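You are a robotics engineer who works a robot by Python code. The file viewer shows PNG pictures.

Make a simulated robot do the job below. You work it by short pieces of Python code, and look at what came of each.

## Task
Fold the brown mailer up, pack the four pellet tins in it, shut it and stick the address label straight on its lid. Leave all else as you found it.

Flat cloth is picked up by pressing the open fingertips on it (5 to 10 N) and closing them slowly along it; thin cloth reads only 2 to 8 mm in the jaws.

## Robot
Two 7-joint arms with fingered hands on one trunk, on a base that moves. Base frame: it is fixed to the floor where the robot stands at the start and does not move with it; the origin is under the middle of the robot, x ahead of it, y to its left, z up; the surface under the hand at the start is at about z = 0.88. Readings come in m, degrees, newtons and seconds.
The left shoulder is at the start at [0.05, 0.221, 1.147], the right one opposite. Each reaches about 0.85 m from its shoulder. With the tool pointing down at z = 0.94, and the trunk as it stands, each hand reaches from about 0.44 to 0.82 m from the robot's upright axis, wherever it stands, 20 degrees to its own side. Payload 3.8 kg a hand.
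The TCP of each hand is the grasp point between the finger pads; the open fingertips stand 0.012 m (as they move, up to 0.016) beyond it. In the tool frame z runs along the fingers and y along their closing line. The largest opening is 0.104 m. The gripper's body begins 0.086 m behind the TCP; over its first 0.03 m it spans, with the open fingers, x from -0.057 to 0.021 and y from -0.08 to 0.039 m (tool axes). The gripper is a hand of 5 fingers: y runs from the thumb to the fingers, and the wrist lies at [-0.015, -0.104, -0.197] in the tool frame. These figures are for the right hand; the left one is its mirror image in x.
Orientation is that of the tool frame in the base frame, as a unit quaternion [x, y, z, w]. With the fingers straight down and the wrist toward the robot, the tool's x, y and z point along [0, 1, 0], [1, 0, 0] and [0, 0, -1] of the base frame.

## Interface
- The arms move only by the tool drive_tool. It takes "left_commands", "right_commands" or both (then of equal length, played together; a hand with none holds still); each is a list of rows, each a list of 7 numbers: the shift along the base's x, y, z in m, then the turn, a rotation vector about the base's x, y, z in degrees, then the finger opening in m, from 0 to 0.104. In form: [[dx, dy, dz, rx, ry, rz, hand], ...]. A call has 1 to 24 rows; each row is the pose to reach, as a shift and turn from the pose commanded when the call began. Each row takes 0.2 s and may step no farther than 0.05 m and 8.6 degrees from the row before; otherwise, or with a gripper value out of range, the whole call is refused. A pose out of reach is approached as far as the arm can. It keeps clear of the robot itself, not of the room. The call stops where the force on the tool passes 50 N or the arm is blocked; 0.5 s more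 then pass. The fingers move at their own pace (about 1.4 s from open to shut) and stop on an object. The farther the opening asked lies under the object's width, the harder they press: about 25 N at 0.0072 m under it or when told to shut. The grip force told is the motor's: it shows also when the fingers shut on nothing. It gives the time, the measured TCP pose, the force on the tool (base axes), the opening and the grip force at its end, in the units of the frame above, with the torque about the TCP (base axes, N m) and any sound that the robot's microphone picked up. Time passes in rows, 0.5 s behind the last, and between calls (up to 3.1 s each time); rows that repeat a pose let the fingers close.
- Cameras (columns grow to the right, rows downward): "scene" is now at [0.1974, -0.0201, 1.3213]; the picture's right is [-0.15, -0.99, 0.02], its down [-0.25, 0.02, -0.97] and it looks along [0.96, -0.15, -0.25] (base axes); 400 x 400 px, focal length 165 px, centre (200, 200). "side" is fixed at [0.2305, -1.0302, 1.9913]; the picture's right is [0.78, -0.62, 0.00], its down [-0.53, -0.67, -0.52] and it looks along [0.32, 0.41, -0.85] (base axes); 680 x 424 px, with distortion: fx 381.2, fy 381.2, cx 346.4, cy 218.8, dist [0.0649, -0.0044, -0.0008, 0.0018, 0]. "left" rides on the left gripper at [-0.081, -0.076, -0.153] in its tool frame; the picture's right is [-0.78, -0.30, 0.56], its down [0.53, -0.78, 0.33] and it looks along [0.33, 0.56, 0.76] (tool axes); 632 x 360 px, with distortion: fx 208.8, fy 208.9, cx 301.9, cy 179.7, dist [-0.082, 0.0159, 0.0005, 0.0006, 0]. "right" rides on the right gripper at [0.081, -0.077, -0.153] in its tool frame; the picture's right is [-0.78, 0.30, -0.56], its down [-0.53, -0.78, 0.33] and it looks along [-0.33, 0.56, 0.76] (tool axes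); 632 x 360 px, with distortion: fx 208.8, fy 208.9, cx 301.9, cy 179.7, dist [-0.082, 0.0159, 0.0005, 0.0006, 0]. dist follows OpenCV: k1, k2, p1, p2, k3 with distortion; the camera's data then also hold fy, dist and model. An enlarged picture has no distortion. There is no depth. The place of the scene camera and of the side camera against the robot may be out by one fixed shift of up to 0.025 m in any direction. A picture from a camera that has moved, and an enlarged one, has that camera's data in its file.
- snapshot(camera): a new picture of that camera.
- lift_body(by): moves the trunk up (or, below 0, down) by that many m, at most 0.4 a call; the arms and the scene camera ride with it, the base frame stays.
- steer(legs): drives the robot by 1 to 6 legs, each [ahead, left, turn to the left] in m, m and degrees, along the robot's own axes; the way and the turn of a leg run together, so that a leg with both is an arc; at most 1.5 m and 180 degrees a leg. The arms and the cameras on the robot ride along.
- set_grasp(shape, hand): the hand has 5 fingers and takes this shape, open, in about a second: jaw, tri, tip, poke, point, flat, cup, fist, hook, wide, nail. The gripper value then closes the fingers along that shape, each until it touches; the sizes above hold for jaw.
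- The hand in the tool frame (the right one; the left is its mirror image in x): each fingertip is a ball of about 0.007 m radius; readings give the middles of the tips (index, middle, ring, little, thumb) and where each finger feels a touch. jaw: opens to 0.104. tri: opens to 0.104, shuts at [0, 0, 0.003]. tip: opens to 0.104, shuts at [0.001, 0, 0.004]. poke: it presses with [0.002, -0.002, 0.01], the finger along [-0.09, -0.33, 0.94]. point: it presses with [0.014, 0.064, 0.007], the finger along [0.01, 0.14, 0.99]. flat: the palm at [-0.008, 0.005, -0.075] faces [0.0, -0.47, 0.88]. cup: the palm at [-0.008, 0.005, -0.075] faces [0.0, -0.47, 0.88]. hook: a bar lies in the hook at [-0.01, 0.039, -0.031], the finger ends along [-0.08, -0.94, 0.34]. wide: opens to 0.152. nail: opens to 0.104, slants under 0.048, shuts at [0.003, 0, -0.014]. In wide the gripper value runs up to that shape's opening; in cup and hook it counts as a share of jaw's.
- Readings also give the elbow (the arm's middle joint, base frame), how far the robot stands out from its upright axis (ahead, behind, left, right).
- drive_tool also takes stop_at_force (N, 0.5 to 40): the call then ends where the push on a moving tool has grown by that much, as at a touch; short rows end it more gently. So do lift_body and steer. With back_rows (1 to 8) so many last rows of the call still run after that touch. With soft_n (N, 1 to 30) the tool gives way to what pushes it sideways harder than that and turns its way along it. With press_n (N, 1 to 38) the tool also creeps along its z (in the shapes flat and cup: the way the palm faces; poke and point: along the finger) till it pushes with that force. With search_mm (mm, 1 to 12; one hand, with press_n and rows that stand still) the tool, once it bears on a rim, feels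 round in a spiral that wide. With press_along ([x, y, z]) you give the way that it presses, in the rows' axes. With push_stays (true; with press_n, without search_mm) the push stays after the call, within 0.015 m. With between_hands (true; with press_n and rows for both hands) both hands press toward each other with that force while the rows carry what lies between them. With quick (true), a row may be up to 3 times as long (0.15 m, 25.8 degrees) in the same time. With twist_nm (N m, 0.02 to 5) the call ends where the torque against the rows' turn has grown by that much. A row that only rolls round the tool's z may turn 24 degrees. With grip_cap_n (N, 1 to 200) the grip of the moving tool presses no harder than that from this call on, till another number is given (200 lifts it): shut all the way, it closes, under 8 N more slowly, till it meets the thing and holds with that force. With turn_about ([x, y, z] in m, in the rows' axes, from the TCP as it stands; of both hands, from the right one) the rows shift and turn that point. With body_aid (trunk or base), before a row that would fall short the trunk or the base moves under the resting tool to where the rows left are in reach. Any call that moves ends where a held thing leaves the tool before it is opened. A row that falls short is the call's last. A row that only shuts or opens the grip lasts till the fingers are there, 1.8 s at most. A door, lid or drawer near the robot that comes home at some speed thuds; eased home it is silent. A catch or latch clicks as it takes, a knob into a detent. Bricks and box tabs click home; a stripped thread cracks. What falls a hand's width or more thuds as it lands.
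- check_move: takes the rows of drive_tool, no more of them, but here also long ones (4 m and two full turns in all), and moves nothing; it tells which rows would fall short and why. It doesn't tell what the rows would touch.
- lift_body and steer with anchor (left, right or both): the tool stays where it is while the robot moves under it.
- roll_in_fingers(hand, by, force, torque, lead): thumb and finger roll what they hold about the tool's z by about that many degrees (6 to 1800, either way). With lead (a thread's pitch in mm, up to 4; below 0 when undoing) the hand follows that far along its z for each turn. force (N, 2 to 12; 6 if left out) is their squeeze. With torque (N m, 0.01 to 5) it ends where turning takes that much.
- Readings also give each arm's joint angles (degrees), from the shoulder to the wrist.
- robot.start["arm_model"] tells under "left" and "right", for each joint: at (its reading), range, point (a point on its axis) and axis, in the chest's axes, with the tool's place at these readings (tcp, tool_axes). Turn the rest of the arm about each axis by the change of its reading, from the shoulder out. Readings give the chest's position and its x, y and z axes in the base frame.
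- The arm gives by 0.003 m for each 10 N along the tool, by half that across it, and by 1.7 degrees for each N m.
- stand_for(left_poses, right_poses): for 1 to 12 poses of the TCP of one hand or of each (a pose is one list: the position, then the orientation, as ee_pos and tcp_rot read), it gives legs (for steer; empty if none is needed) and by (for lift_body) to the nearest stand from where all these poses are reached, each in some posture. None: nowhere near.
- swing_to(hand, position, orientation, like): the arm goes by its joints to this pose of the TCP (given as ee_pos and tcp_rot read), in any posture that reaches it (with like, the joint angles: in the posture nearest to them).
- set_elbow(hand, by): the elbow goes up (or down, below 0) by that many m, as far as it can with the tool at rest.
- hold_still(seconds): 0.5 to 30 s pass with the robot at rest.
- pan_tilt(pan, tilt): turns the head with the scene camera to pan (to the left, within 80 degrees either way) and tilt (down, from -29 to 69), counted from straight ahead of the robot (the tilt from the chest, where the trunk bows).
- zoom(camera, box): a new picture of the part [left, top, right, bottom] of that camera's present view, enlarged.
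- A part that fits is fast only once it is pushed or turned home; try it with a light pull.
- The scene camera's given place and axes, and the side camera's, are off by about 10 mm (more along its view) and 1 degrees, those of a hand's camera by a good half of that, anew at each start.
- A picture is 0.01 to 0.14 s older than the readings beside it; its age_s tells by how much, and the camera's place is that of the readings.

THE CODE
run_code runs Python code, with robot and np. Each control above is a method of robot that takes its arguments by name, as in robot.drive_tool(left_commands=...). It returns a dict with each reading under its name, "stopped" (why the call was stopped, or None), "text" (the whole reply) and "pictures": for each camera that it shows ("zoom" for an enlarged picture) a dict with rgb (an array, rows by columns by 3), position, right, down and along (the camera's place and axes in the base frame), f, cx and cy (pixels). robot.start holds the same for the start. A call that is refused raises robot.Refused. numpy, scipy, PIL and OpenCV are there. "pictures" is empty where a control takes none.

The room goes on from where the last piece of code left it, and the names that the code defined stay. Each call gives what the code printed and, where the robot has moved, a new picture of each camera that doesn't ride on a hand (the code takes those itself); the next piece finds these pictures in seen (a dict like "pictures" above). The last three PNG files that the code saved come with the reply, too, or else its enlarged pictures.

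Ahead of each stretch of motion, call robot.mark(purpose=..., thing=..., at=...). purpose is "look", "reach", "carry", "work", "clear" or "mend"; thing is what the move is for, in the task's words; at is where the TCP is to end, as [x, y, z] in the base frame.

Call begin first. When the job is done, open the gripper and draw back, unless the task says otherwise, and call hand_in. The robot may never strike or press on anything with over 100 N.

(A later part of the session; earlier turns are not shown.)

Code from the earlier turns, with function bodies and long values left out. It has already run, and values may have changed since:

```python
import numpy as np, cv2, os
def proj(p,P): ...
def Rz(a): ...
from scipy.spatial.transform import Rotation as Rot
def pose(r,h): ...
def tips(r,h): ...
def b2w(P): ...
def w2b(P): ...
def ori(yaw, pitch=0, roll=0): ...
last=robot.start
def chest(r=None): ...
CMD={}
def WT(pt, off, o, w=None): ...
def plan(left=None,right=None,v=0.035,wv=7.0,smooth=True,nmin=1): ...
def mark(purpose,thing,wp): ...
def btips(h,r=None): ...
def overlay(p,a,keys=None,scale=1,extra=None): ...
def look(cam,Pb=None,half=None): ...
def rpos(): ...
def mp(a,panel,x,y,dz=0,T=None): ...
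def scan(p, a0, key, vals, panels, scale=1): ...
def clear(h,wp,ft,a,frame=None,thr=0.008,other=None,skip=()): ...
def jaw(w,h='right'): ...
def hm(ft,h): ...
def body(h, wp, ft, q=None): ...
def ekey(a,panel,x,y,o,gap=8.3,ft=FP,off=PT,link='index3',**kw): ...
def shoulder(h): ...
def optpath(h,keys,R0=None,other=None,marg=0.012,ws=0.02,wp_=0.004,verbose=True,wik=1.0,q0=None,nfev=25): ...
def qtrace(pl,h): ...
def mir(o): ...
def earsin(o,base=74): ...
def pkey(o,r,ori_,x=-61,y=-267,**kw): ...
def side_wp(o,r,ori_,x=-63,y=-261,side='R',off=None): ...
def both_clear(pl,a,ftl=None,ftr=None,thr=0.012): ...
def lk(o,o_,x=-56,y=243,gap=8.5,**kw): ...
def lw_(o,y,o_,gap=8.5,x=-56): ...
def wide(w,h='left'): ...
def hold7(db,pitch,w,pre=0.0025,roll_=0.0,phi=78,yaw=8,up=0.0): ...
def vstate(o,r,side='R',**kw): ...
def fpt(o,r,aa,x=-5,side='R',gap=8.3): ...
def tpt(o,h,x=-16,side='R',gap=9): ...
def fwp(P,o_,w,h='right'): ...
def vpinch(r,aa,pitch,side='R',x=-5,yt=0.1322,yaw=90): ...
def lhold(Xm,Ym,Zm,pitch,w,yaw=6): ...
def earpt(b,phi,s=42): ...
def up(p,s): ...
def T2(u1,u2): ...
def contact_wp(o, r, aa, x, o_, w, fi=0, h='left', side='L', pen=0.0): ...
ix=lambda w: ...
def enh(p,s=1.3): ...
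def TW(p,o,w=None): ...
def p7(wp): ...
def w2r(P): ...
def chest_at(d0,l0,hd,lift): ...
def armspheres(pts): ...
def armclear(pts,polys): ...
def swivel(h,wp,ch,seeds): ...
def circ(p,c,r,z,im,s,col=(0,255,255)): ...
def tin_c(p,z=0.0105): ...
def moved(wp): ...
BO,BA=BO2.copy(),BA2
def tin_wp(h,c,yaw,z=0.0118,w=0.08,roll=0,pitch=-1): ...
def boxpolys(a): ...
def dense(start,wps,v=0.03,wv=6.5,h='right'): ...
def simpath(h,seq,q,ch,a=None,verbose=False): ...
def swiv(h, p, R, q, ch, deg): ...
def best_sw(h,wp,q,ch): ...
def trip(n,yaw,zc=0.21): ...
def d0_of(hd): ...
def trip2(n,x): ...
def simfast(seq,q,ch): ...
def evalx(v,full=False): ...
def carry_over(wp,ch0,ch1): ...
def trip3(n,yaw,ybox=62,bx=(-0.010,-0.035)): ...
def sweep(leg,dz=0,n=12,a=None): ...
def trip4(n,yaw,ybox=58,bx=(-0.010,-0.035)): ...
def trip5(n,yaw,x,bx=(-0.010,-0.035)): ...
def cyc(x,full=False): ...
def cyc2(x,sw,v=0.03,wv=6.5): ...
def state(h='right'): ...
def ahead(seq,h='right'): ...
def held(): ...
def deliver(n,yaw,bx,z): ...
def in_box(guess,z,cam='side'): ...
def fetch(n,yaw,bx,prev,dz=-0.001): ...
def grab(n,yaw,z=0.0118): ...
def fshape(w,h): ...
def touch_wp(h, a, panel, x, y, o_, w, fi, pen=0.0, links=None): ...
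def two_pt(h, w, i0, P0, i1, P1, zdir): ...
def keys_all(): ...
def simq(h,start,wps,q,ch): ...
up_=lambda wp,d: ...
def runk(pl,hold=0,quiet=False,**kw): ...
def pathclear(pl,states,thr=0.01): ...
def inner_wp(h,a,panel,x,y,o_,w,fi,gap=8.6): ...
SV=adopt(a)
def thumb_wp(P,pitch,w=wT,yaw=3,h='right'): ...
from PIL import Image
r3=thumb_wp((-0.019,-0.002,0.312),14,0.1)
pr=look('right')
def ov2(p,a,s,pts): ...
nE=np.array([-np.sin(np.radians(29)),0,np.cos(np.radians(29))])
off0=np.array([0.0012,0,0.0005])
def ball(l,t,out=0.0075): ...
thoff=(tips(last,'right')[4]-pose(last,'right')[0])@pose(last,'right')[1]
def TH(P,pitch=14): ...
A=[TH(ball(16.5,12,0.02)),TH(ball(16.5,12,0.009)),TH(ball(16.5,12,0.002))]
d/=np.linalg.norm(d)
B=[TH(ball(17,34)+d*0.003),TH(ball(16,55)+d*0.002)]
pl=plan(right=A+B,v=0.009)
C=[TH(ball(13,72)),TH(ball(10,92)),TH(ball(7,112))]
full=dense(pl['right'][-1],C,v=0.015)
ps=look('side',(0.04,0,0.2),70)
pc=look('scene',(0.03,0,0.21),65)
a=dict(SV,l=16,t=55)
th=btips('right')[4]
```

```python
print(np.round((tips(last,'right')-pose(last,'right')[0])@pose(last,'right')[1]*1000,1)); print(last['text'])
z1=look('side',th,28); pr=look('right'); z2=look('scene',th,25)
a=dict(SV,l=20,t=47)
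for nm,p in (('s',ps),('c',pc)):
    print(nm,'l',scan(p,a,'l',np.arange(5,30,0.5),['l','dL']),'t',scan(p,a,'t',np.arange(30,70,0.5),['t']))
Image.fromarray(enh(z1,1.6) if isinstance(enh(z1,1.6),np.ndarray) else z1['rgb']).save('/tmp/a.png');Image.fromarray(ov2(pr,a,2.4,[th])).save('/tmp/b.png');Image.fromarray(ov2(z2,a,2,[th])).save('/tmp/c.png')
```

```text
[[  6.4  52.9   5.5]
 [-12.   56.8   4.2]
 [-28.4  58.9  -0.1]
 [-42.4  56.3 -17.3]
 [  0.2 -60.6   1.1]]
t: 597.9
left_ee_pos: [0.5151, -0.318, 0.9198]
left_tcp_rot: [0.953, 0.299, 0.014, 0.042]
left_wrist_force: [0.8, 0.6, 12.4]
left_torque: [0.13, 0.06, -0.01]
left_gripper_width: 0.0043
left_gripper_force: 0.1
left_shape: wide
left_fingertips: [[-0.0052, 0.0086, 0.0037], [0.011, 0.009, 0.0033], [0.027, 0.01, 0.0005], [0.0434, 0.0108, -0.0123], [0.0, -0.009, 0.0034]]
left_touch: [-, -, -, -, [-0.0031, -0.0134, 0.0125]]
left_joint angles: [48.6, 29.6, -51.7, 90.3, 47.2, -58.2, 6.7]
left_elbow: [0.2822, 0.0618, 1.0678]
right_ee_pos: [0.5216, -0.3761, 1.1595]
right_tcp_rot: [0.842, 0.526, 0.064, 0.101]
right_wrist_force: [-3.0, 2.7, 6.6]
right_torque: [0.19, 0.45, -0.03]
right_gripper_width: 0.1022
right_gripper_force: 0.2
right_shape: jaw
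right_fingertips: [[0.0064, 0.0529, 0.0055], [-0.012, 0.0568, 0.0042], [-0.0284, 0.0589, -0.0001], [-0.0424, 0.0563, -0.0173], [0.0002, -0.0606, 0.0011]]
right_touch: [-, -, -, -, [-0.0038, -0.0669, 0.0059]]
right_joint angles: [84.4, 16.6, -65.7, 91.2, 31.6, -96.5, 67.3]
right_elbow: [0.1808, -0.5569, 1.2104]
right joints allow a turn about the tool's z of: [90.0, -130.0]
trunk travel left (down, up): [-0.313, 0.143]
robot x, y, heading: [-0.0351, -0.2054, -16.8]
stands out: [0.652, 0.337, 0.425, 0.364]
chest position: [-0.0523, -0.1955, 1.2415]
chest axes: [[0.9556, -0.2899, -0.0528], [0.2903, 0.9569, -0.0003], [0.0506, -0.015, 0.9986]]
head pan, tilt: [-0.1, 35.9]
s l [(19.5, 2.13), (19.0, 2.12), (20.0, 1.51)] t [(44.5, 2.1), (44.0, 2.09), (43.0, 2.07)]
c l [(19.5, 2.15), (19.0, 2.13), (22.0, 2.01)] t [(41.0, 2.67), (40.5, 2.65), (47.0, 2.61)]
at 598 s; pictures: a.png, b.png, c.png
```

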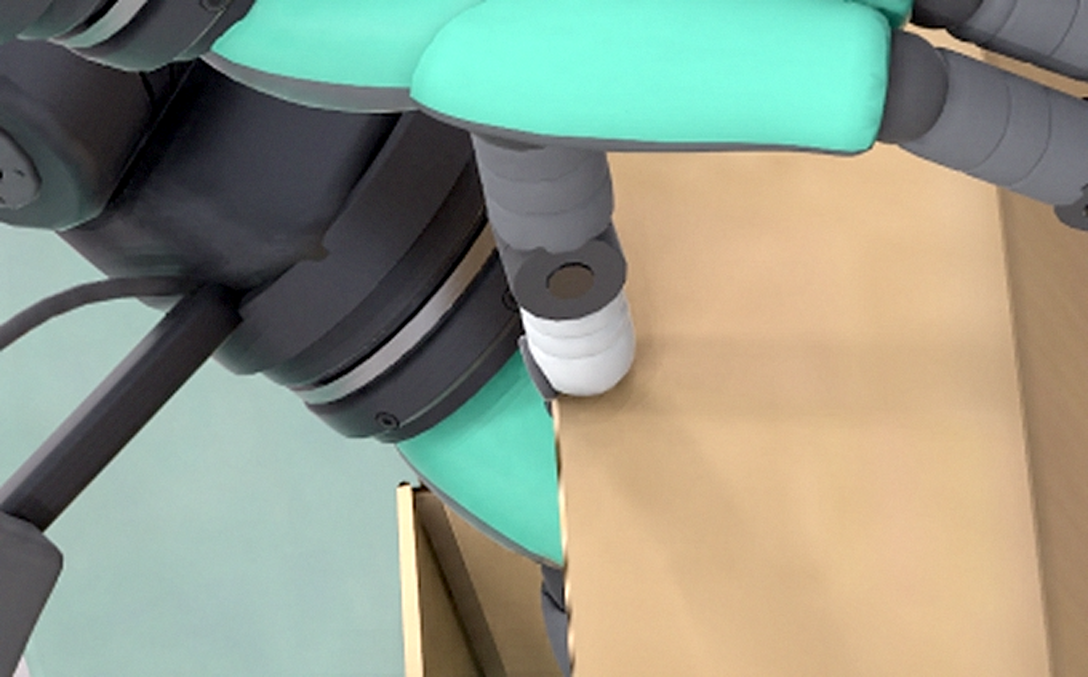

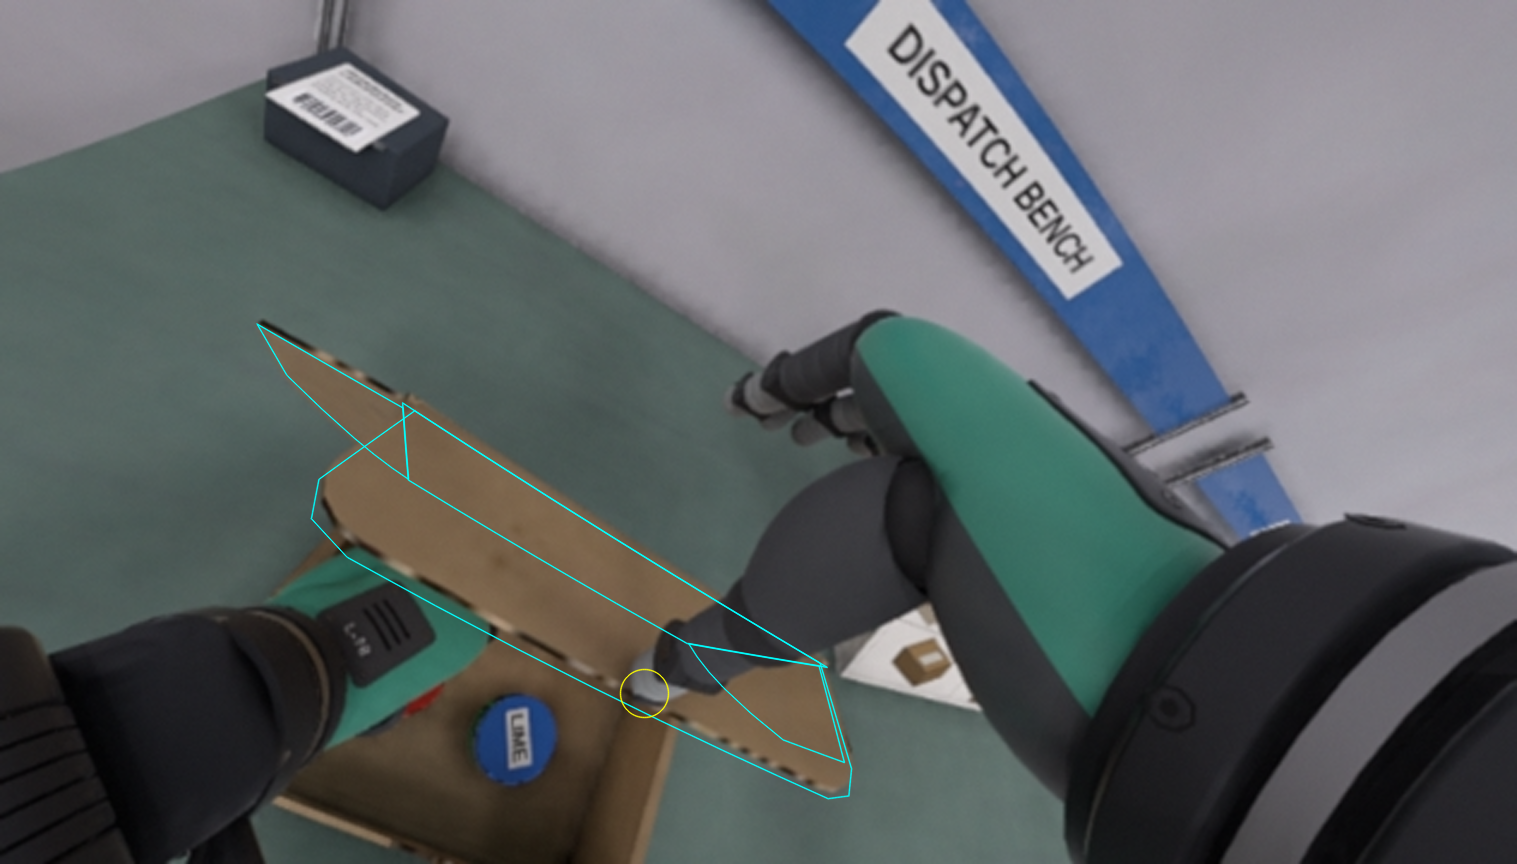

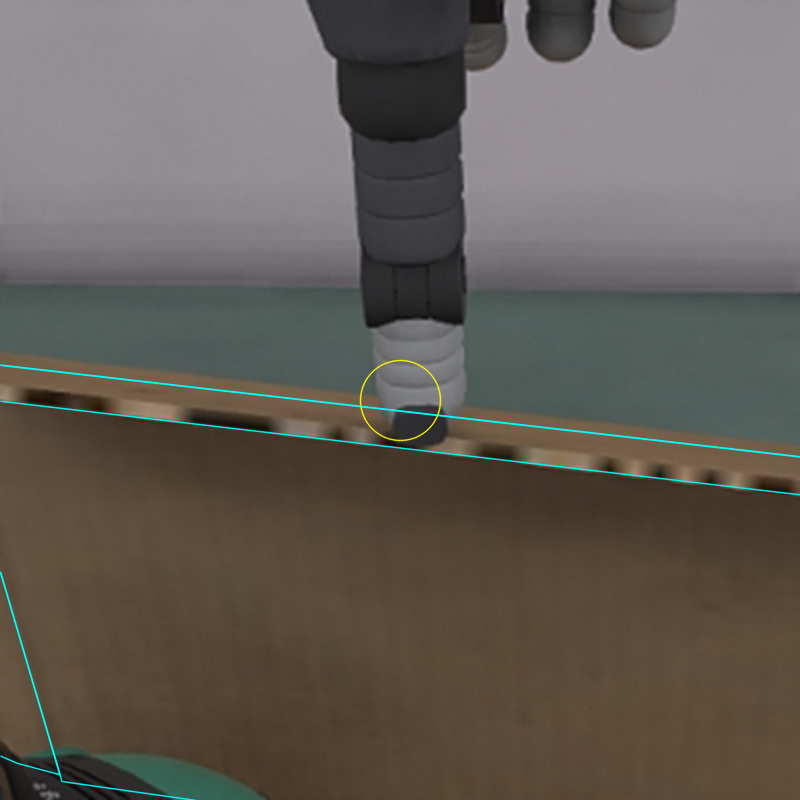

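```python
SV.update(l=19.5,t=44)
cm=w2b(CMD['right'][0]+CMD['right'][1]@thoff);e0=mp(SV,'t',380,-3);print(np.round(cm*1000,1),np.round(e0*1000,1),np.round(th*1000,1))
oc=cm-e0
def EB(l,t,k,pitch): return TH(mp(dict(SV,l=l,t=t),'t',380,-3)+oc+k*np.array([-0.003,0,0.002]),pitch)
C=[EB(17,62,0.4,17),EB(14,80,0.7,20),EB(10,97,0.9,23),EB(7,113,1,26)]
pl=plan(right=C,v=0.011)
print(len(pl['right']));ahead(pl['right'])
for wp,(l,t) in zip(C,((17,62),(14,80),(10,97),(7,113))):
    print(clear('right',wp,jaw(0.1),dict(SV,l=l,t=t),thr=0.02,other=('left',CMD['left'],wide(0.002))))
r=runk(pl)
ps=look('side',(0.04,0,0.16),75); pc=look('scene',(0.03,0,0.17),65)
a=dict(SV,l=8,t=110);th=btips('right')[4];print(np.round(th*1000,1))
for nm,p in (('s',ps),('c',pc)):
    print(nm,'l',scan(p,a,'l',np.arange(0,30,0.5),['l','dL']),'t',scan(p,a,'t',np.arange(70,130,0.5),['t']))
Image.fromarray(ov2(ps,a,1.6,[th])).save('/tmp/a.png');Image.fromarray(ov2(pc,a,2,[th])).save('/tmp/b.png')
```

```text
[-27.3  -3.  260.2] [-30.7  -3.  261.1] [-31.6  -0.6 264.8]
6
  ahead: err 0.0000 [402. 344. -11.  98. 451.] [ 79.  20. -74.  95.  16. -87.  75.]
{'thumb2-t': 11, 'thumb3-t': -9}
{'thumb2-t': 12, 'thumb3-t': -9}
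{'thumb2-t': 13, 'thumb3-t': -8}
{'thumb2-t': 13, 'thumb3-t': -8}
t 600.2 stopped: None
right box [ 53.5   0.4 227.5] F(box) [-1.5 -0.7  3.1] w 0.0962 gf 0.1 jaw q [78.3, 20.1, -73.5, 95.1, 15.3, -87.6, 74.9]
  > left_touch: [-, -, -, -, [-0.0042, -0.0138, 0.012]]
  > right_touch: [-, -, -, -, [-0.0006, -0.0551, 0.0077]]
  > right joints allow a turn about the tool's z of: [100.0, -160.0]
[  2.9  -2.5 200.4]
s l [(9.0, 1.83), (9.5, 1.64), (1.0, 1.63)] t [(115.5, 2.58), (115.0, 2.58), (116.0, 2.55)]
c l [(9.5, 1.81), (10.0, 1.79), (9.0, 1.77)] t [(119.0, 2.84), (119.5, 2.82), (118.5, 2.81)]
at 600 s; pictures: scene, side, a.png, b.png
```

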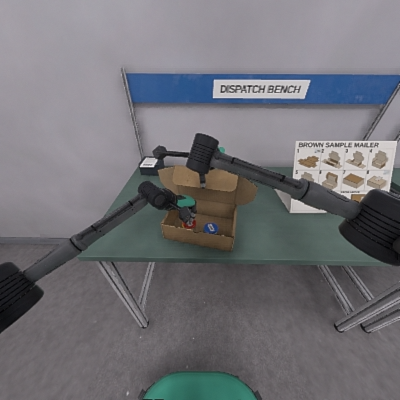

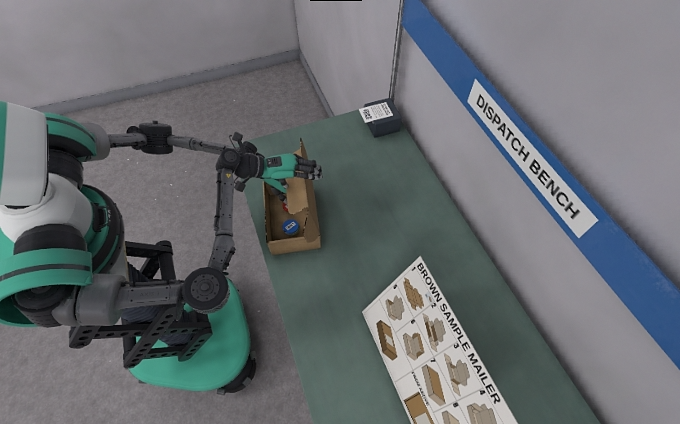

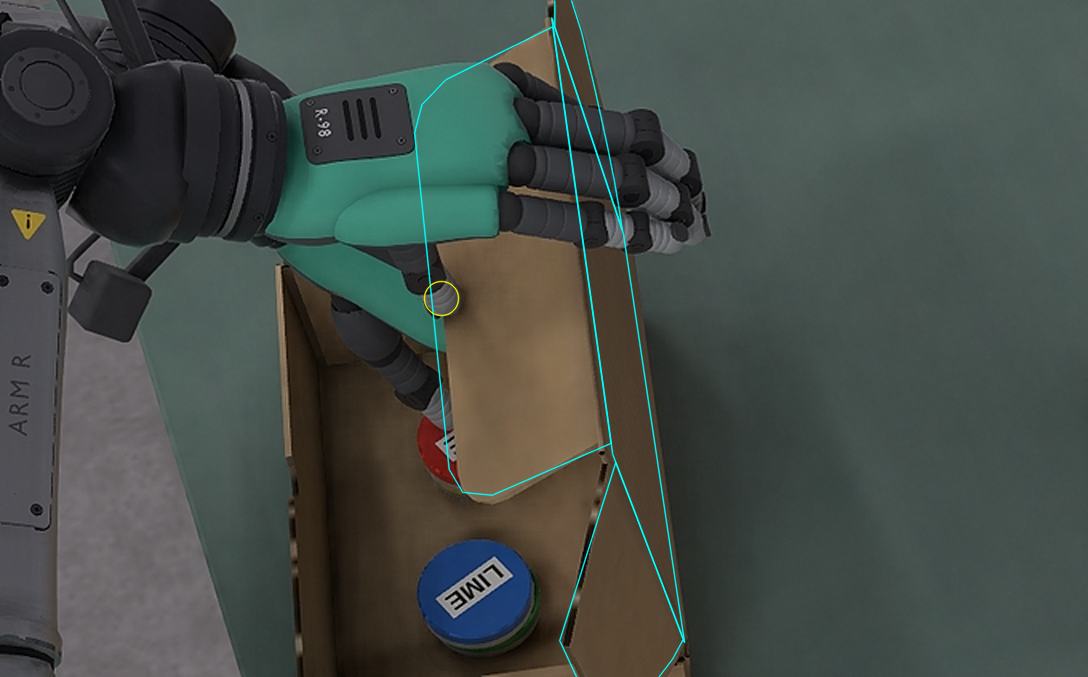

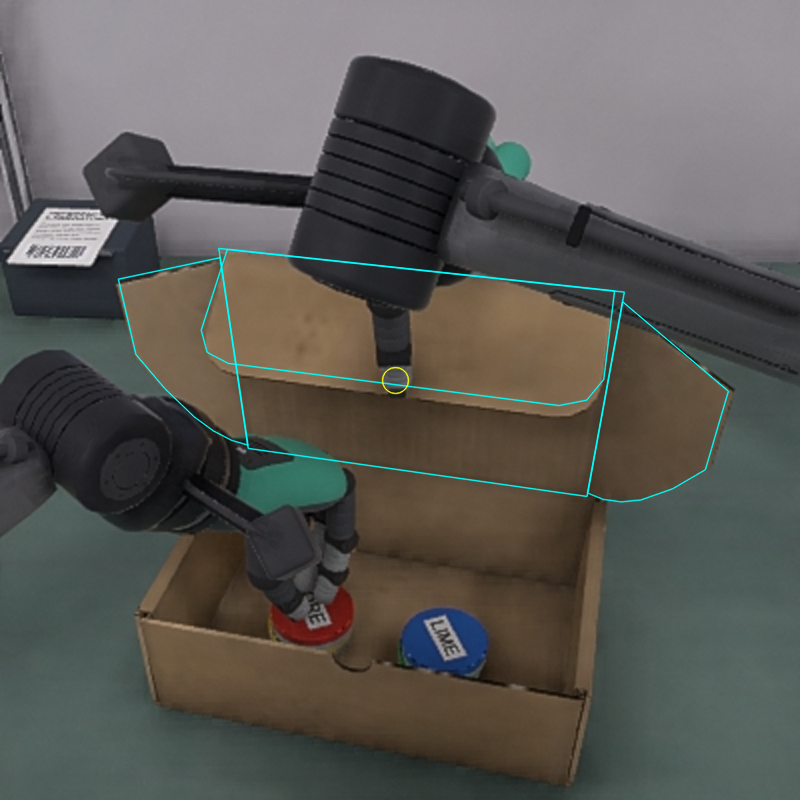

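```python
SV.update(l=9.5,t=116)
def flapkeys(h,a0,FL,w=0.06,x=243,dep=55):
    sg=-1 if h=='right' else 1;k='dR' if h=='right' else 'dL';out=[]
    for d,l,y_,p_,r_ in FL:
        a=dict(a0,l=l,**{k:d});wp,g,lk=touch_wp(h,a,k,x,sg*(111+dep),(-sg*y_,p_,-sg*r_),w,0,links=('index','middle','ring'))
        out.append((wp,a,g,lk))
    return out
S0=dict(SV,l=14,t=60)
FLr=[(30,14,6,0,55),(50,16,4,0,55),(70,17,0,0,55),(90,15,-4,0,56),(110,12,-9,0,57),(130,8,-15,0,58),(148,5,-22,0,60),(162,3,-28,0,62)]
KR=flapkeys('right',S0,FLr)
for wp,a,g,lk in KR:
    print(a['dR'],np.round(w2b(wp[0])*1000),round(g*1000,1),lk,clear('right',wp,jaw(0.06),a,thr=0.01,other=('left',CMD['left'],wide(0.002))))
u1=TH((-0.012,-0.004,0.238),24);u2=TH((-0.02,-0.03,0.287),20)
k0=KR[0][0];pre=[k0[0]+Rz(BA)@np.array([0.012,-0.03,0.022]),k0[1],0.07]
mid=[(u2[0]+pre[0])/2+np.array([0,0,0.045])+Rz(BA)@np.array([0,-0.02,0]),Rot.from_matrix([u2[1],pre[1]]).mean().as_matrix(),0.09]
pl=plan(right=[u1,u2,mid,pre],v=0.035)
print(len(pl['right']));pathclear(pl,S0,0.012)
seq=pl['right']+dense(pre,[k[0] for k in KR]);o,qs=simpath('right',seq,np.array(last['right_joint angles']),chest(),verbose=True)
```

```text
30 [   6. -175.  159.] 8.5 index3 {'middle3-dR': 3, 'index3-dR': 0}
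50 [ -13. -164.  153.] 8.5 index3 {'middle3-dR': 5, 'index3-dR': 0}
70 [ -27. -146.  149.] 8.5 index3 {'middle3-dR': 7, 'index3-dR': 0}
90 [ -31. -125.  150.] 8.5 index3 {'middle3-dR': 9, 'index3-dR': 0}
110 [ -27. -102.  154.] 8.5 index3 {'middle3-dR': 10, 'index2-dR': 10, 'index3-dR': 0}
130 [-14. -80. 159.] 8.5 index3 {'middle3-dR': 9, 'index2-dR': 8, 'index3-dR': 0}
148 [  3. -61. 162.] 8.5 index3 {'middle2-dR': 10, 'middle3-dR': 7, 'index2-dR': 6, 'index3-dR': 0}
162 [ 18. -50. 164.] 8.5 index3 {'middle2-dR': 6, 'middle3-dR': 6, 'index2-dR': 4, 'index3-dR': 0}
12
0 {'right': {'thumb2-t': -6, 'thumb3-t': -5}}
1 {'right': {'thumb3-t': 6}}
[172  64 257] [ 81  19 -71  96  19 -91  73] el [-120 -222  310] err 0.000 arm 404 hand-stand 356 hand-box 28 arm-box 189 wall 462
[163  54 291] [ 84  20 -67  97  24 -95  69] el [-118 -225  325] err 0.000 arm 409 hand-stand 358 hand-box 62 arm-box 213 wall 469
[157  36 309] [ 84  23 -64  99  29 -96  67] el [-122 -239  332] err 0.000 arm 413 hand-stand 348 hand-box 80 arm-box 226 wall 475
[150  15 307] [ 81  29 -60 104  33 -93  68] el [-134 -269  319] err 0.000 arm 414 hand-stand 329 hand-box 82 arm-box 232 wall 482
[143 -10 304] [ 77  35 -55 108  38 -88  68] el [-153 -301  306] err 0.000 arm 420 hand-stand 307 hand-box 75 arm-box 240 wall 488
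[137 -35 299] [ 72  42 -49 111  43 -83  68] el [-176 -331  295] err 0.000 arm 425 hand-stand 288 hand-box 64 arm-box 246 wall 498
[131 -58 293] [ 66  48 -45 113  50 -76  68] el [-202 -356  286] err 0.000 arm 426 hand-stand 270 hand-box 59 arm-box 249 wall 504
[125 -76 284] [ 61  54 -40 114  56 -69  67] el [-227 -376  280] err 0.000 arm 413 hand-stand 255 hand-box 57 arm-box 245 wall 508
[120 -93 267] [ 54  59 -37 114  63 -61  65] el [-255 -394  275] err 0.000 arm 391 hand-stand 242 hand-box 50 arm-box 236 wall 516
[ 115 -108  243] [ 46  64 -34 113  71 -51  61] el [-282 -407  272] err 0.000 arm 367 hand-stand 224 hand-box 41 arm-box 226 wall 520
[ 111 -121  214] [ 38  67 -32 111  80 -42  54] el [-303 -416  271] err 0.000 arm 341 hand-stand 210 hand-box 27 arm-box 218 wall 526
[ 107 -132  181] [ 31  68 -30 107  93 -35  42] el [-317 -418  263] err 0.000 arm 314 hand-stand 191 hand-box 26 arm-box 215 wall 529
[ 104 -109  163] [ 31  66 -33 108  87 -33  47] el [-313 -413  253] err 0.000 arm 311 hand-stand 200 hand-box 2 arm-box 195 wall 534
[ 89 -90 155] [ 29  67 -35 113  77 -30  57] el [-318 -415  254] err 0.000 arm 326 hand-stand 219 hand-box -8 arm-box 190 wall 550
[ 75 -67 149] [ 27  66 -36 120  56 -30  79] el [-322 -413  248] err 0.000 arm 351 hand-stand 244 hand-box 3 arm-box 189 wall 567
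[ 76 -40 150] [ 24  59 -34 123  38 -37  94] el [-316 -396  217] err 0.000 arm 372 hand-stand 266 hand-box 10 arm-box 183 wall 570
[ 88 -16 155] [ 24  50 -34 124  25 -46 101] el [-303 -366  183] err 0.000 arm 389 hand-stand 282 hand-box 18 arm-box 176 wall 560
[105   1 160] [ 26  41 -35 122  15 -53 106] el [-288 -334  158] err 0.000 arm 399 hand-stand 290 hand-box 7 arm-box 168 wall 546
[121  12 163] [ 26  35 -36 120   6 -58 110] el [-278 -304  141] err 0.000 arm 404 hand-stand 294 hand-box 0 arm-box 158 wall 531
[138  20 164] [ 27  29 -37 117  -3 -61 115] el [-271 -277  128] err 0.000 arm 405 hand-stand 295 hand-box -4 arm-box 146 wall 517
at 600 s; pictures: none, as the robot has not moved
```

```python
mark('reach','mailer right dust flap',pre)
r=runk(pl)
ps=look('side',(0.04,-0.03,0.16),85); pc=look('scene',(0.03,0,0.17),75);pr=look('right')
a=dict(S0)
for nm,p in (('s',ps),('c',pc),('r',pr)):
    print(nm,'l',scan(p,a,'l',np.arange(0,30,0.5),['l','dL']),'t',scan(p,a,'t',np.arange(30,110,0.5),['t']),'dR',scan(p,a,'dR',np.arange(10,60,1),['dR']))
Image.fromarray(ov2(ps,a,1.6,btips('right'))).save('/tmp/a.png');Image.fromarray(ov2(pc,a,2,btips('right'))).save('/tmp/b.png');Image.fromarray(ov2(pr,a,2,[])).save('/tmp/c.png')
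```

```text
t 603.3 stopped: None
right box [  18.9 -204.3  179.2] F(box) [0.3 0.1 0.2] w 0.0696 gf 0.0 jaw q [32.7, 68.8, -32.9, 106.8, 93.9, -33.8, 41.9]
  > left_touch: [-, -, -, -, [-0.0038, -0.0128, 0.0122]]
  > right joints allow a turn about the tool's z of: [170.0, -130.0]
s l [(1.0, 3.64), (9.5, 3.33), (0.5, 3.03)] t [(109.0, 2.31), (109.5, 2.3), (108.5, 2.26)] dR [(17.0, 1.56), (10.0, 1.48), (18.0, 1.43)]
c l [(10.0, 1.64), (9.5, 1.63), (9.0, 1.63)] t [(44.0, 4.42), (43.5, 4.38), (44.5, 4.38)] dR [(19.0, 2.69), (16.0, 2.67), (18.0, 2.66)]
r l [(8.5, 1.9), (9.0, 1.9), (8.0, 1.86)] t [(45.5, 1.65), (46.0, 1.65), (45.0, 1.61)] dR [(20.0, 2.2), (19.0, 2.06), (18.0, 1.99)]
at 603 s; pictures: scene, side, a.png, b.png, c.png
```

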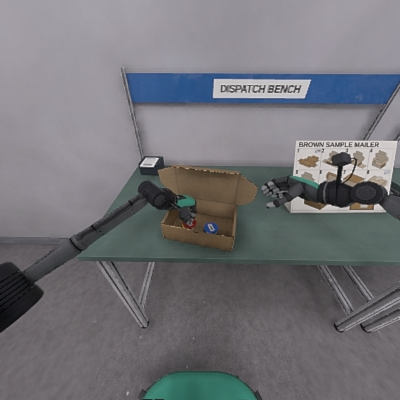

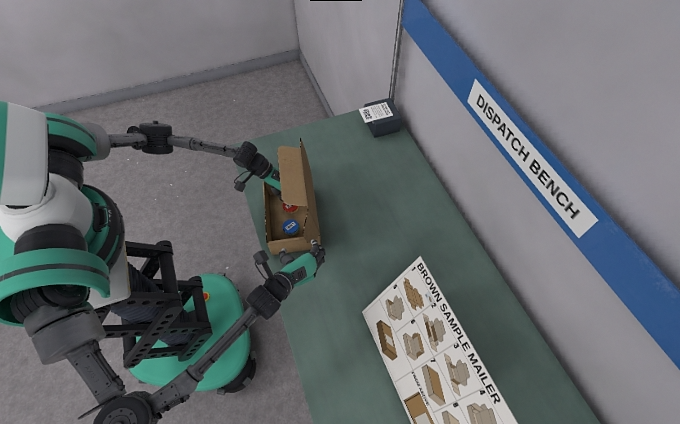

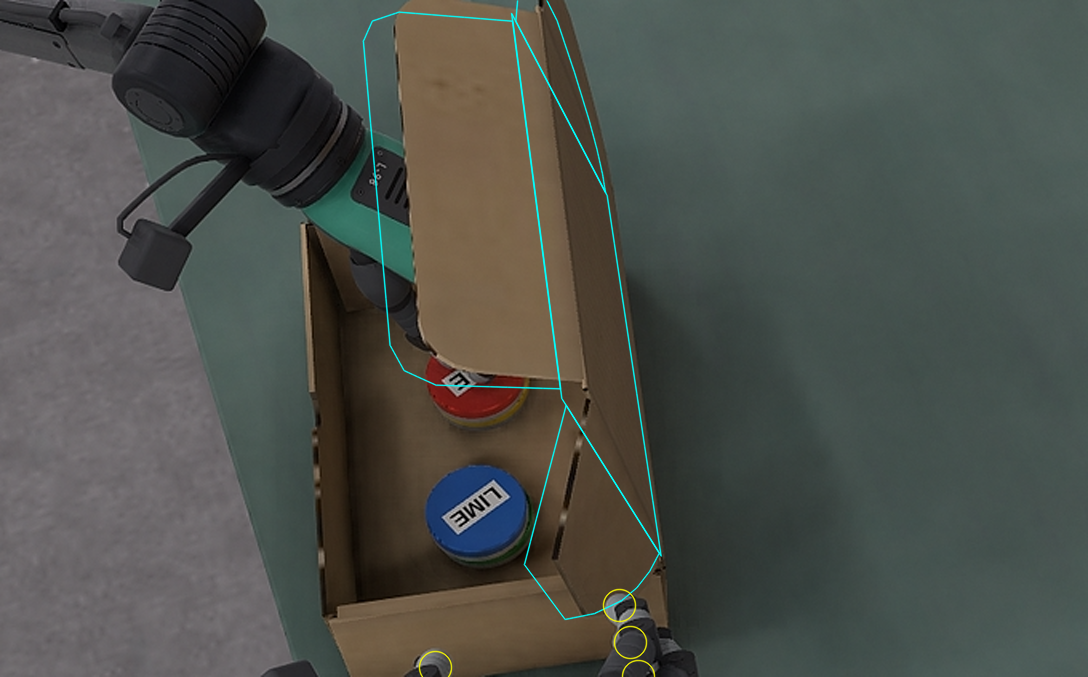

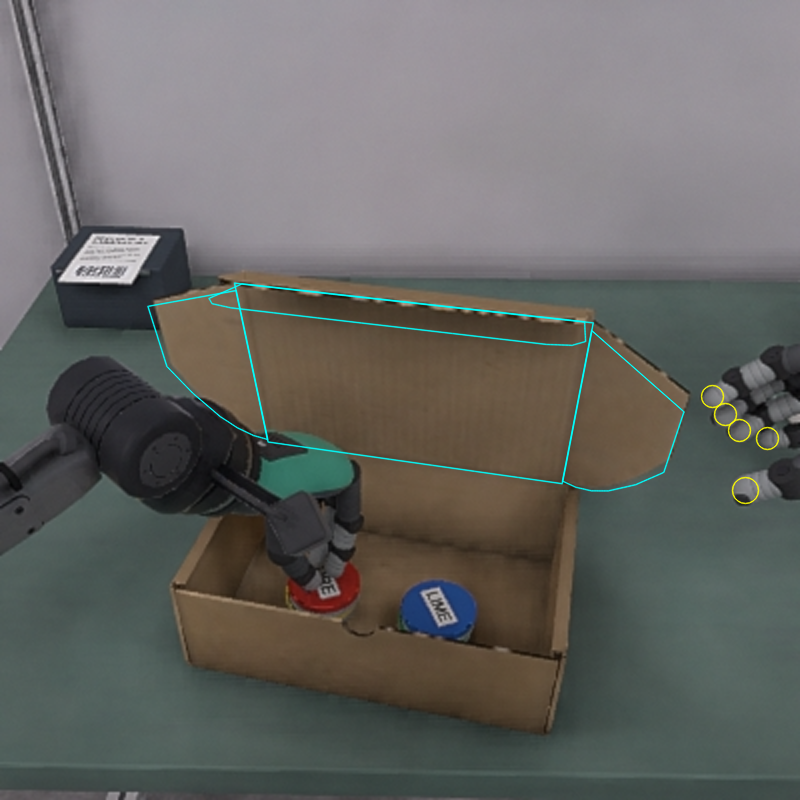

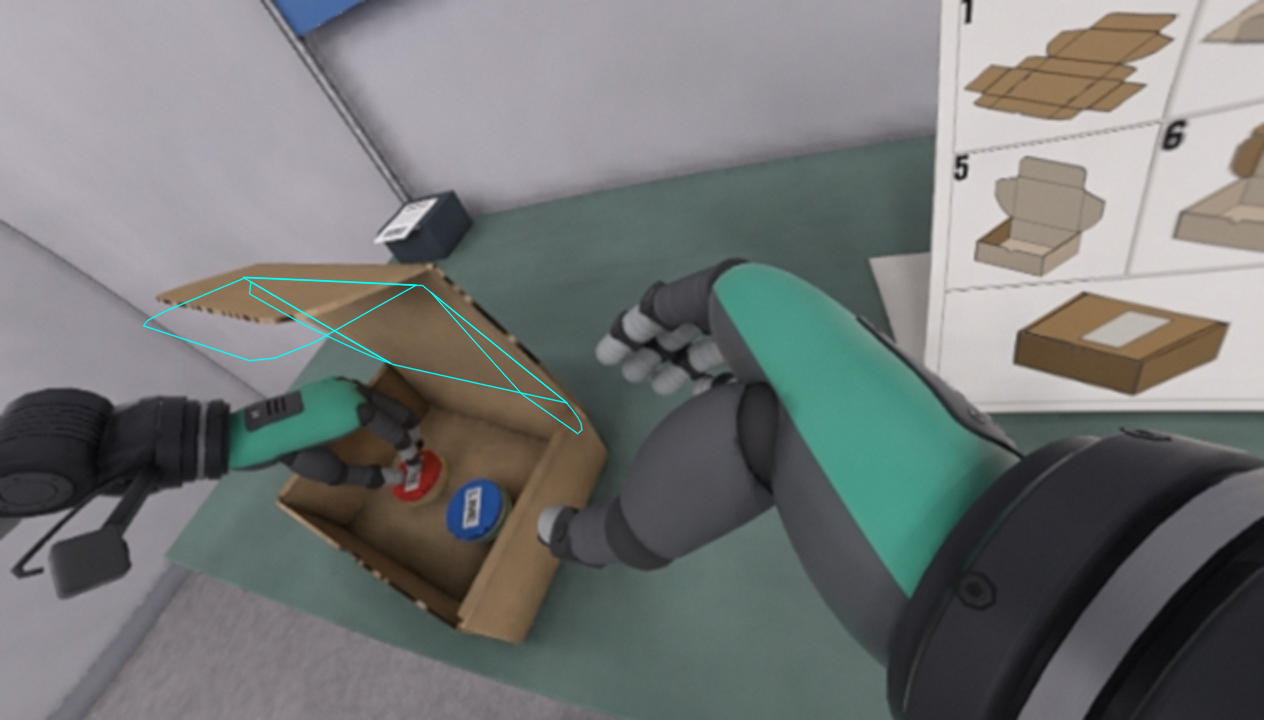

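```python
a=dict(SV,l=9.5,t=53,dR=25)
for nm,p in (('s',ps),('c',pc),('r',pr)):
    print(nm,'t',scan(p,a,'t',np.arange(40,70,0.5),['t']),'dR',scan(p,a,'dR',np.arange(10,45,1),['dR']))
def oriT(yaw,roll,tilt): return Rot.from_euler('y',-tilt,degrees=True).as_matrix()@ori(yaw,0,roll)
def thumbkeys(h,a0,FL,x=235):
    sg=-1 if h=='right' else 1;k='dR' if h=='right' else 'dL';out=[]
    for d,l,y_,r_,w,dep in FL:
        a=dict(a0,l=l,**{k:d});wp,g,lk=touch_wp(h,a,k,x,sg*(111+dep),oriT(-sg*y_,-sg*r_,l+a['b']-90),w,4,links=('thumb',))
        out.append((wp,a,g,lk))
    return out
S0=dict(SV,l=9.5,t=53,dR=25)
FLr=[(25,9.5,14,62,0.07,54),(48,13,12,63,0.07,54),(70,14,9,64,0.08,54),(92,12,5,65,0.09,54),(115,10,0,66,0.09,53),(135,8,-3,68,0.075,52),(155,6,-3,68,0.05,50),(172,6,0,68,0.02,49)]
KR=thumbkeys('right',S0,FLr)
for wp,a,g,lk in KR:
    print(a['dR'],np.round(w2b(wp[0])*1000),round(g*1000,1),lk,clear('right',wp,jaw(wp[2]),a,thr=0.012,other=('left',CMD['left'],wide(0.002))))
seq=dense(CMD['right'],[k[0] for k in KR]);o,qs=simpath('right',seq,np.array(last['right_joint angles']),chest(),verbose=True)
```

```text
s t [(59.0, 2.23), (59.5, 2.23), (57.5, 2.23)] dR [(27.0, 2.21), (24.0, 2.06), (25.0, 2.05)]
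c t [(53.5, 1.73), (54.0, 1.73), (54.5, 1.73)] dR [(27.0, 1.69), (25.0, 1.69), (26.0, 1.69)]
r t [(61.0, 2.48), (60.5, 2.45), (61.5, 2.41)] dR [(24.0, 2.8), (23.0, 2.76), (25.0, 2.75)]
25 [  98. -158.  164.] 9.7 thumb3 {'thumb2-dR': 1, 'thumb3-dR': 0}
48 [  73. -149.  161.] 9.0 thumb3 {'thumb2-dR': 6, 'thumb3-dR': 0}
70 [  63. -134.  159.] 9.0 thumb3 {'thumb3-dR': 0}
92 [  65. -117.  159.] 9.0 thumb3 {'thumb3-dR': 0}
115 [  70. -100.  160.] 9.0 thumb3 {'thumb3-dR': 0}
135 [ 74. -86. 161.] 9.0 thumb3 {'thumb3-dR': 0}
155 [ 78. -74. 161.] 9.0 thumb3 {'thumb3-dR': 0}
172 [ 77. -67. 161.] 9.0 thumb3 {'ring3-l': 12, 'middle3-l': 11, 'thumb3-l': 7, 'index3-l': 11, 'thumb3-dR': 0}
[ 151 -118  176] [ 39  57 -34  95  95 -39  33] el [-277 -388  235] err 0.000 arm 267 hand-stand 164 hand-box 14 arm-box 182 wall 483
[ 179 -109  171] [ 42  50 -34  86  98 -41  23] el [-252 -364  220] err 0.000 arm 234 hand-stand 144 hand-box -2 arm-box 164 wall 455
[ 192 -104  167] [ 43  45 -33  80 102 -43  15] el [-240 -347  211] err 0.000 arm 214 hand-stand 134 hand-box 4 arm-box 157 wall 441
[ 191 -100  163] [ 42  44 -31  79 105 -43   9] el [-241 -342  203] err 0.000 arm 208 hand-stand 134 hand-box 1 arm-box 155 wall 442
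[170 -84 161] [ 35  47 -31  89 103 -34  12] el [-265 -354  195] err 0.000 arm 232 hand-stand 159 hand-box 6 arm-box 145 wall 465
[166 -64 159] [ 34  48 -34  94  95 -26  23] el [-271 -358  195] err 0.000 arm 248 hand-stand 179 hand-box 8 arm-box 129 wall 468
[175 -46 160] [ 37  48 -40  95  80 -20  43] el [-263 -356  199] err 0.000 arm 258 hand-stand 191 hand-box -6 arm-box 109 wall 457
[182 -33 161] [ 37  45 -40  96  65 -20  59] el [-259 -346  191] err 0.000 arm 265 hand-stand 201 hand-box -16 arm-box 96 wall 455
[187 -24 161] [ 36  42 -38  96  59 -21  65] el [-256 -335  181] err 0.000 arm 268 hand-stand 206 hand-box -16 arm-box 87 wall 454
[191 -19 161] [ 37  41 -38  95  58 -23  65] el [-251 -330  180] err 0.000 arm 268 hand-stand 209 hand-box -16 arm-box 80 wall 453
[192 -15 161] [ 38  41 -39  94  59 -23  65] el [-247 -328  181] err 0.000 arm 267 hand-stand 211 hand-box -16 arm-box 76 wall 455
[193 -12 161] [ 39  41 -40  93  63 -23  62] el [-244 -328  185] err 0.000 arm 264 hand-stand 213 hand-box -16 arm-box 73 wall 458
[192  -9 161] [ 40  41 -42  92  67 -23  58] el [-240 -329  189] err 0.000 arm 262 hand-stand 214 hand-box -16 arm-box 71 wall 460
at 603 s; pictures: none, as the robot has not moved
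```

```python
SV.update(l=9.5,t=58.5,dR=25);S0=dict(SV)
FLr=[(25,9.5,12,56,0.07,53),(48,12,10,56,0.07,53),(70,13,7,57,0.07,53),(92,12,3,58,0.07,53),(115,10,-1,60,0.07,52),(135,8,-3,61,0.068,51),(155,7,-3,62,0.046,50),(172,7,0,62,0.016,49)]
KR=thumbkeys('right',S0,FLr)
for wp,a,g,lk in KR:
    print(a['dR'],np.round(w2b(wp[0])*1000),round(g*1000,1),lk,clear('right',wp,jaw(wp[2]),a,thr=0.012,other=('left',CMD['left'],wide(0.002))))
k0=KR[0][0];sh=lambda wp,d,w=None:[wp[0]+Rz(BA)@np.array(d,float),wp[1],wp[2] if w is None else w]
p1=sh(k0,(-0.005,-0.04,0.008));p2=sh(k0,(0.011,-0.016,0.002))
end=sh(KR[-1][0],(-0.001,0.001,0),0.002)
pl0=plan(right=[p1,p2],v=0.03);pathclear(pl0,S0,0.01)
pl=plan(right=[p1,p2]+[k[0] for k in KR]+[end],v=0.018)
print(len(pl['right']),np.round([s[2] for s in pl['right']],3));qs=qtrace(pl,'right')
mark('work','mailer right dust flap',end)
r=runk(pl,hold=2,grip_cap_n=8)
ps=look('side',(0.04,-0.03,0.16),85); pc=look('scene',(0.03,0,0.17),75);pr=look('right')
a=dict(S0,l=7,dR=175)
Image.fromarray(ov2(ps,a,1.6,btips('right'))).save('/tmp/a.png');Image.fromarray(ov2(pc,a,2,btips('right'))).save('/tmp/b.png');Image.fromarray(ov2(pr,a,2,[])).save('/tmp/c.png')
```

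```text
25 [  99. -159.  165.] 11.0 thumb2 {'thumb2-dR': 0, 'thumb3-dR': 0}
48 [  75. -150.  162.] 9.0 thumb3 {'thumb2-dR': 4, 'thumb3-dR': 0}
70 [  61. -136.  159.] 9.0 thumb3 {'thumb2-dR': 9, 'thumb3-dR': 0}
92 [  56. -119.  158.] 9.0 thumb3 {'thumb3-dR': 0}
115 [  61. -101.  159.] 9.0 thumb3 {'thumb3-dR': 0}
135 [ 71. -87. 161.] 9.0 thumb3 {'thumb3-dR': 0}
155 [ 75. -74. 161.] 9.0 thumb3 {'thumb3-dR': 0}
172 [ 74. -67. 161.] 9.0 thumb3 {'little3-l': 9, 'ring3-l': 8, 'middle3-l': 7, 'thumb3-l': 7, 'index3-l': 7, 'little3-dR': 11, 'thumb3-dR': 0}
17 [0.07  0.07  0.07  0.07  0.07  0.07  0.07  0.07  0.07  0.07  0.07  0.069 0.062 0.047 0.032 0.017 0.002]
right 17 rows worst 0.0002 qmin [ 35  41 -41  79  50 -44  13] qmax [ 46  65 -32 101 102 -25  70] end [ 41  41 -41  95  57 -29  65] maxstep 16.0
t 607.7 stopped: None
right box [ 72.7 -66.6 163.3] F(box) [-1.  -0.8  0.1] w 0.0373 gf 5.1 jaw q [39.8, 40.3, -39.2, 95.6, 56.8, -29.6, 63.6]
  > left_mean force: [-0.34, 1.64, 13.2]
  > left_touch: [-, -, -, -, [-0.0036, -0.0137, 0.0115]]
  > right_mean force: [-1.16, -0.03, -0.3]
  > right_touch: [-, -, -, -, [0.0006, -0.0174, 0.0047]]
  > right joints allow a turn about the tool's z of: [140.0, -10.0]
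at 608 s; pictures: scene, side, a.png, b.png, c.png
```

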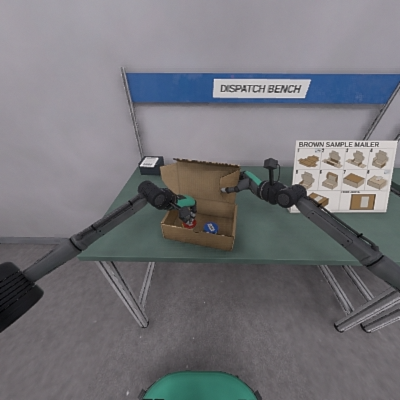

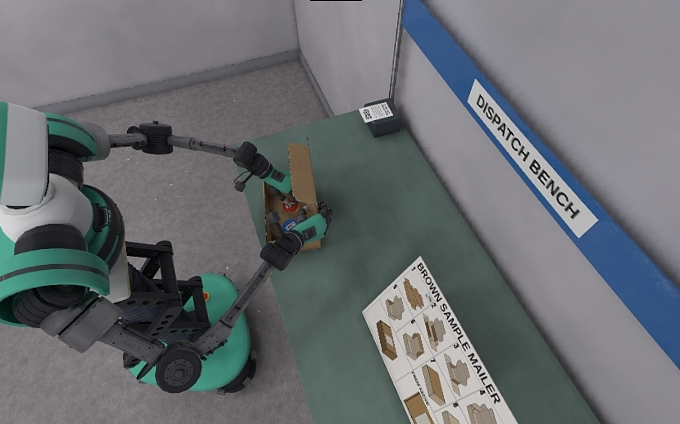

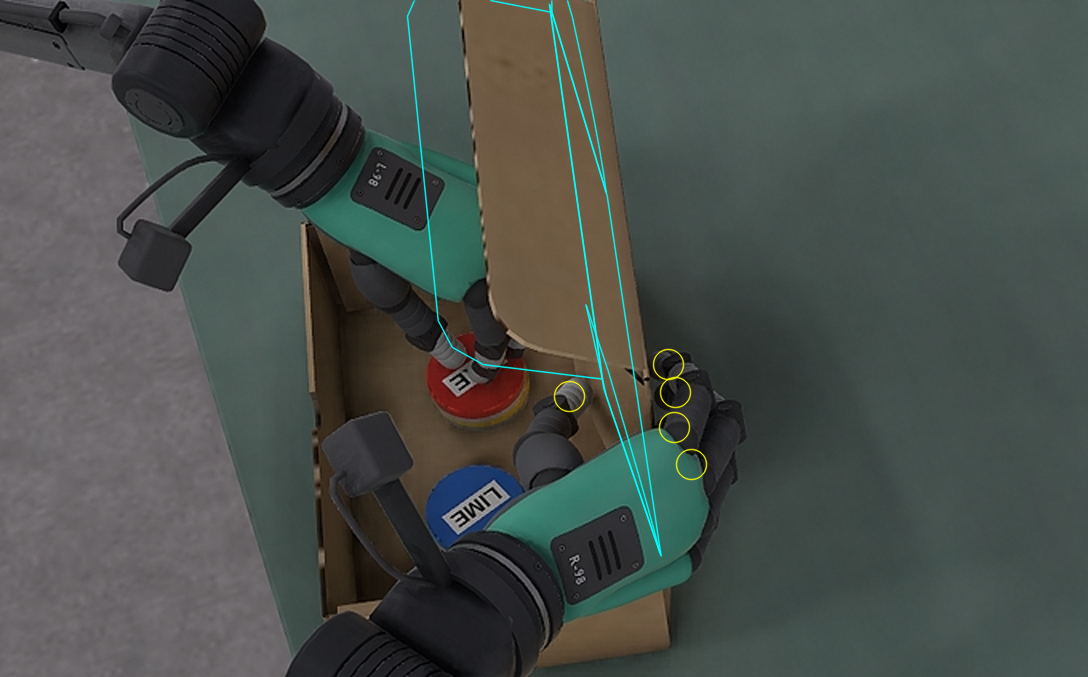

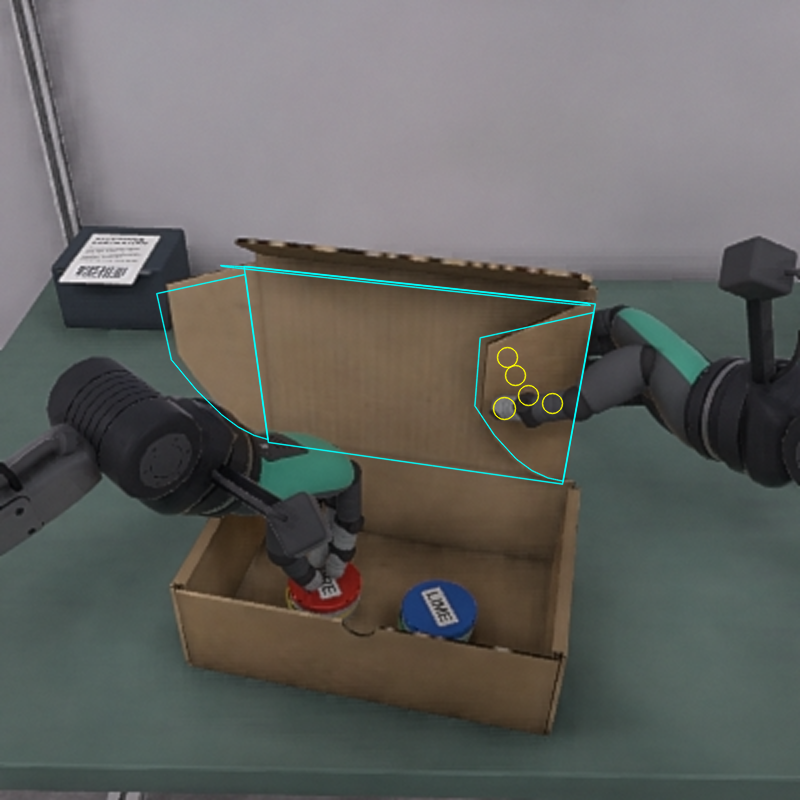

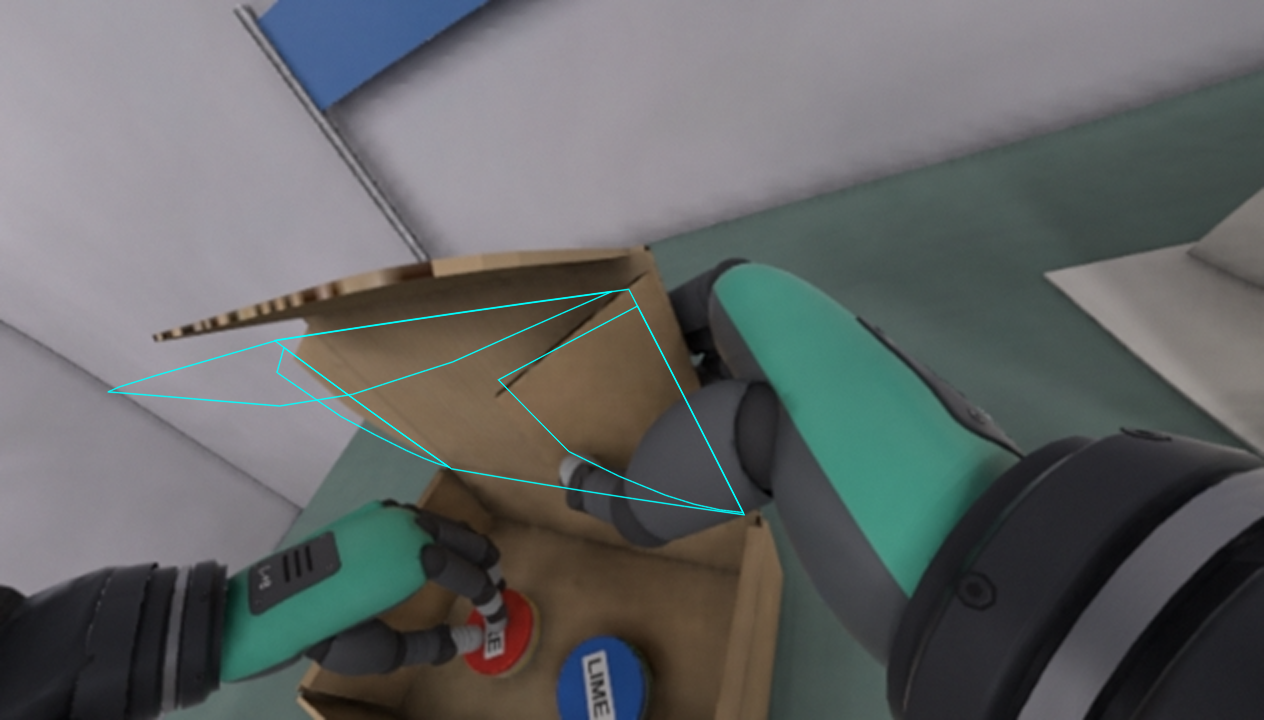

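```python
e2=sh(CMD['right'],(0.005,0.002,0),0.0)
r=runk({'right':[e2]},hold=2,grip_cap_n=11)
pc=look('scene',(0.03,0,0.17),75);pr=look('right')
a=dict(S0,l=3,dR=175)
for nm,p in (('c',pc),('r',pr)):
    print(nm,'l',scan(p,a,'l',np.arange(-10,20,0.5),['l','dL']),'dR',scan(p,a,'dR',np.arange(140,182,1),['dR']))
Image.fromarray(ov2(pr,a,2,[])).save('/tmp/c.png')
```

```text
t 609.4 stopped: None
right box [ 77.2 -64.  161.7] F(box) [0.1 1.7 0. ] w 0.0201 gf 7.2 jaw q [40.6, 39.5, -39.6, 94.2, 57.2, -29.6, 62.8]
  > left_mean force: [-0.25, 1.6, 13.42]
  > left_touch: [-, -, -, -, [-0.0043, -0.0132, 0.012]]
  > right_mean force: [-0.48, 0.56, 0.18]
  > right_touch: [[0.0066, 0.0098, 0.003], -, -, -, [0.0008, -0.0072, 0.0043]]
  > right joints allow a turn about the tool's z of: [140.0, -10.0]
c l [(-0.5, 1.46), (0.5, 1.45), (0.0, 1.45)] dR [(175.0, 2.32), (176.0, 2.26), (174.0, 2.25)]
r l [(1.0, 2.05), (1.5, 2.02), (0.5, 2.0)] dR [(173.0, 1.49), (174.0, 1.43), (172.0, 1.43)]
at 610 s; pictures: scene, side, c.png
```

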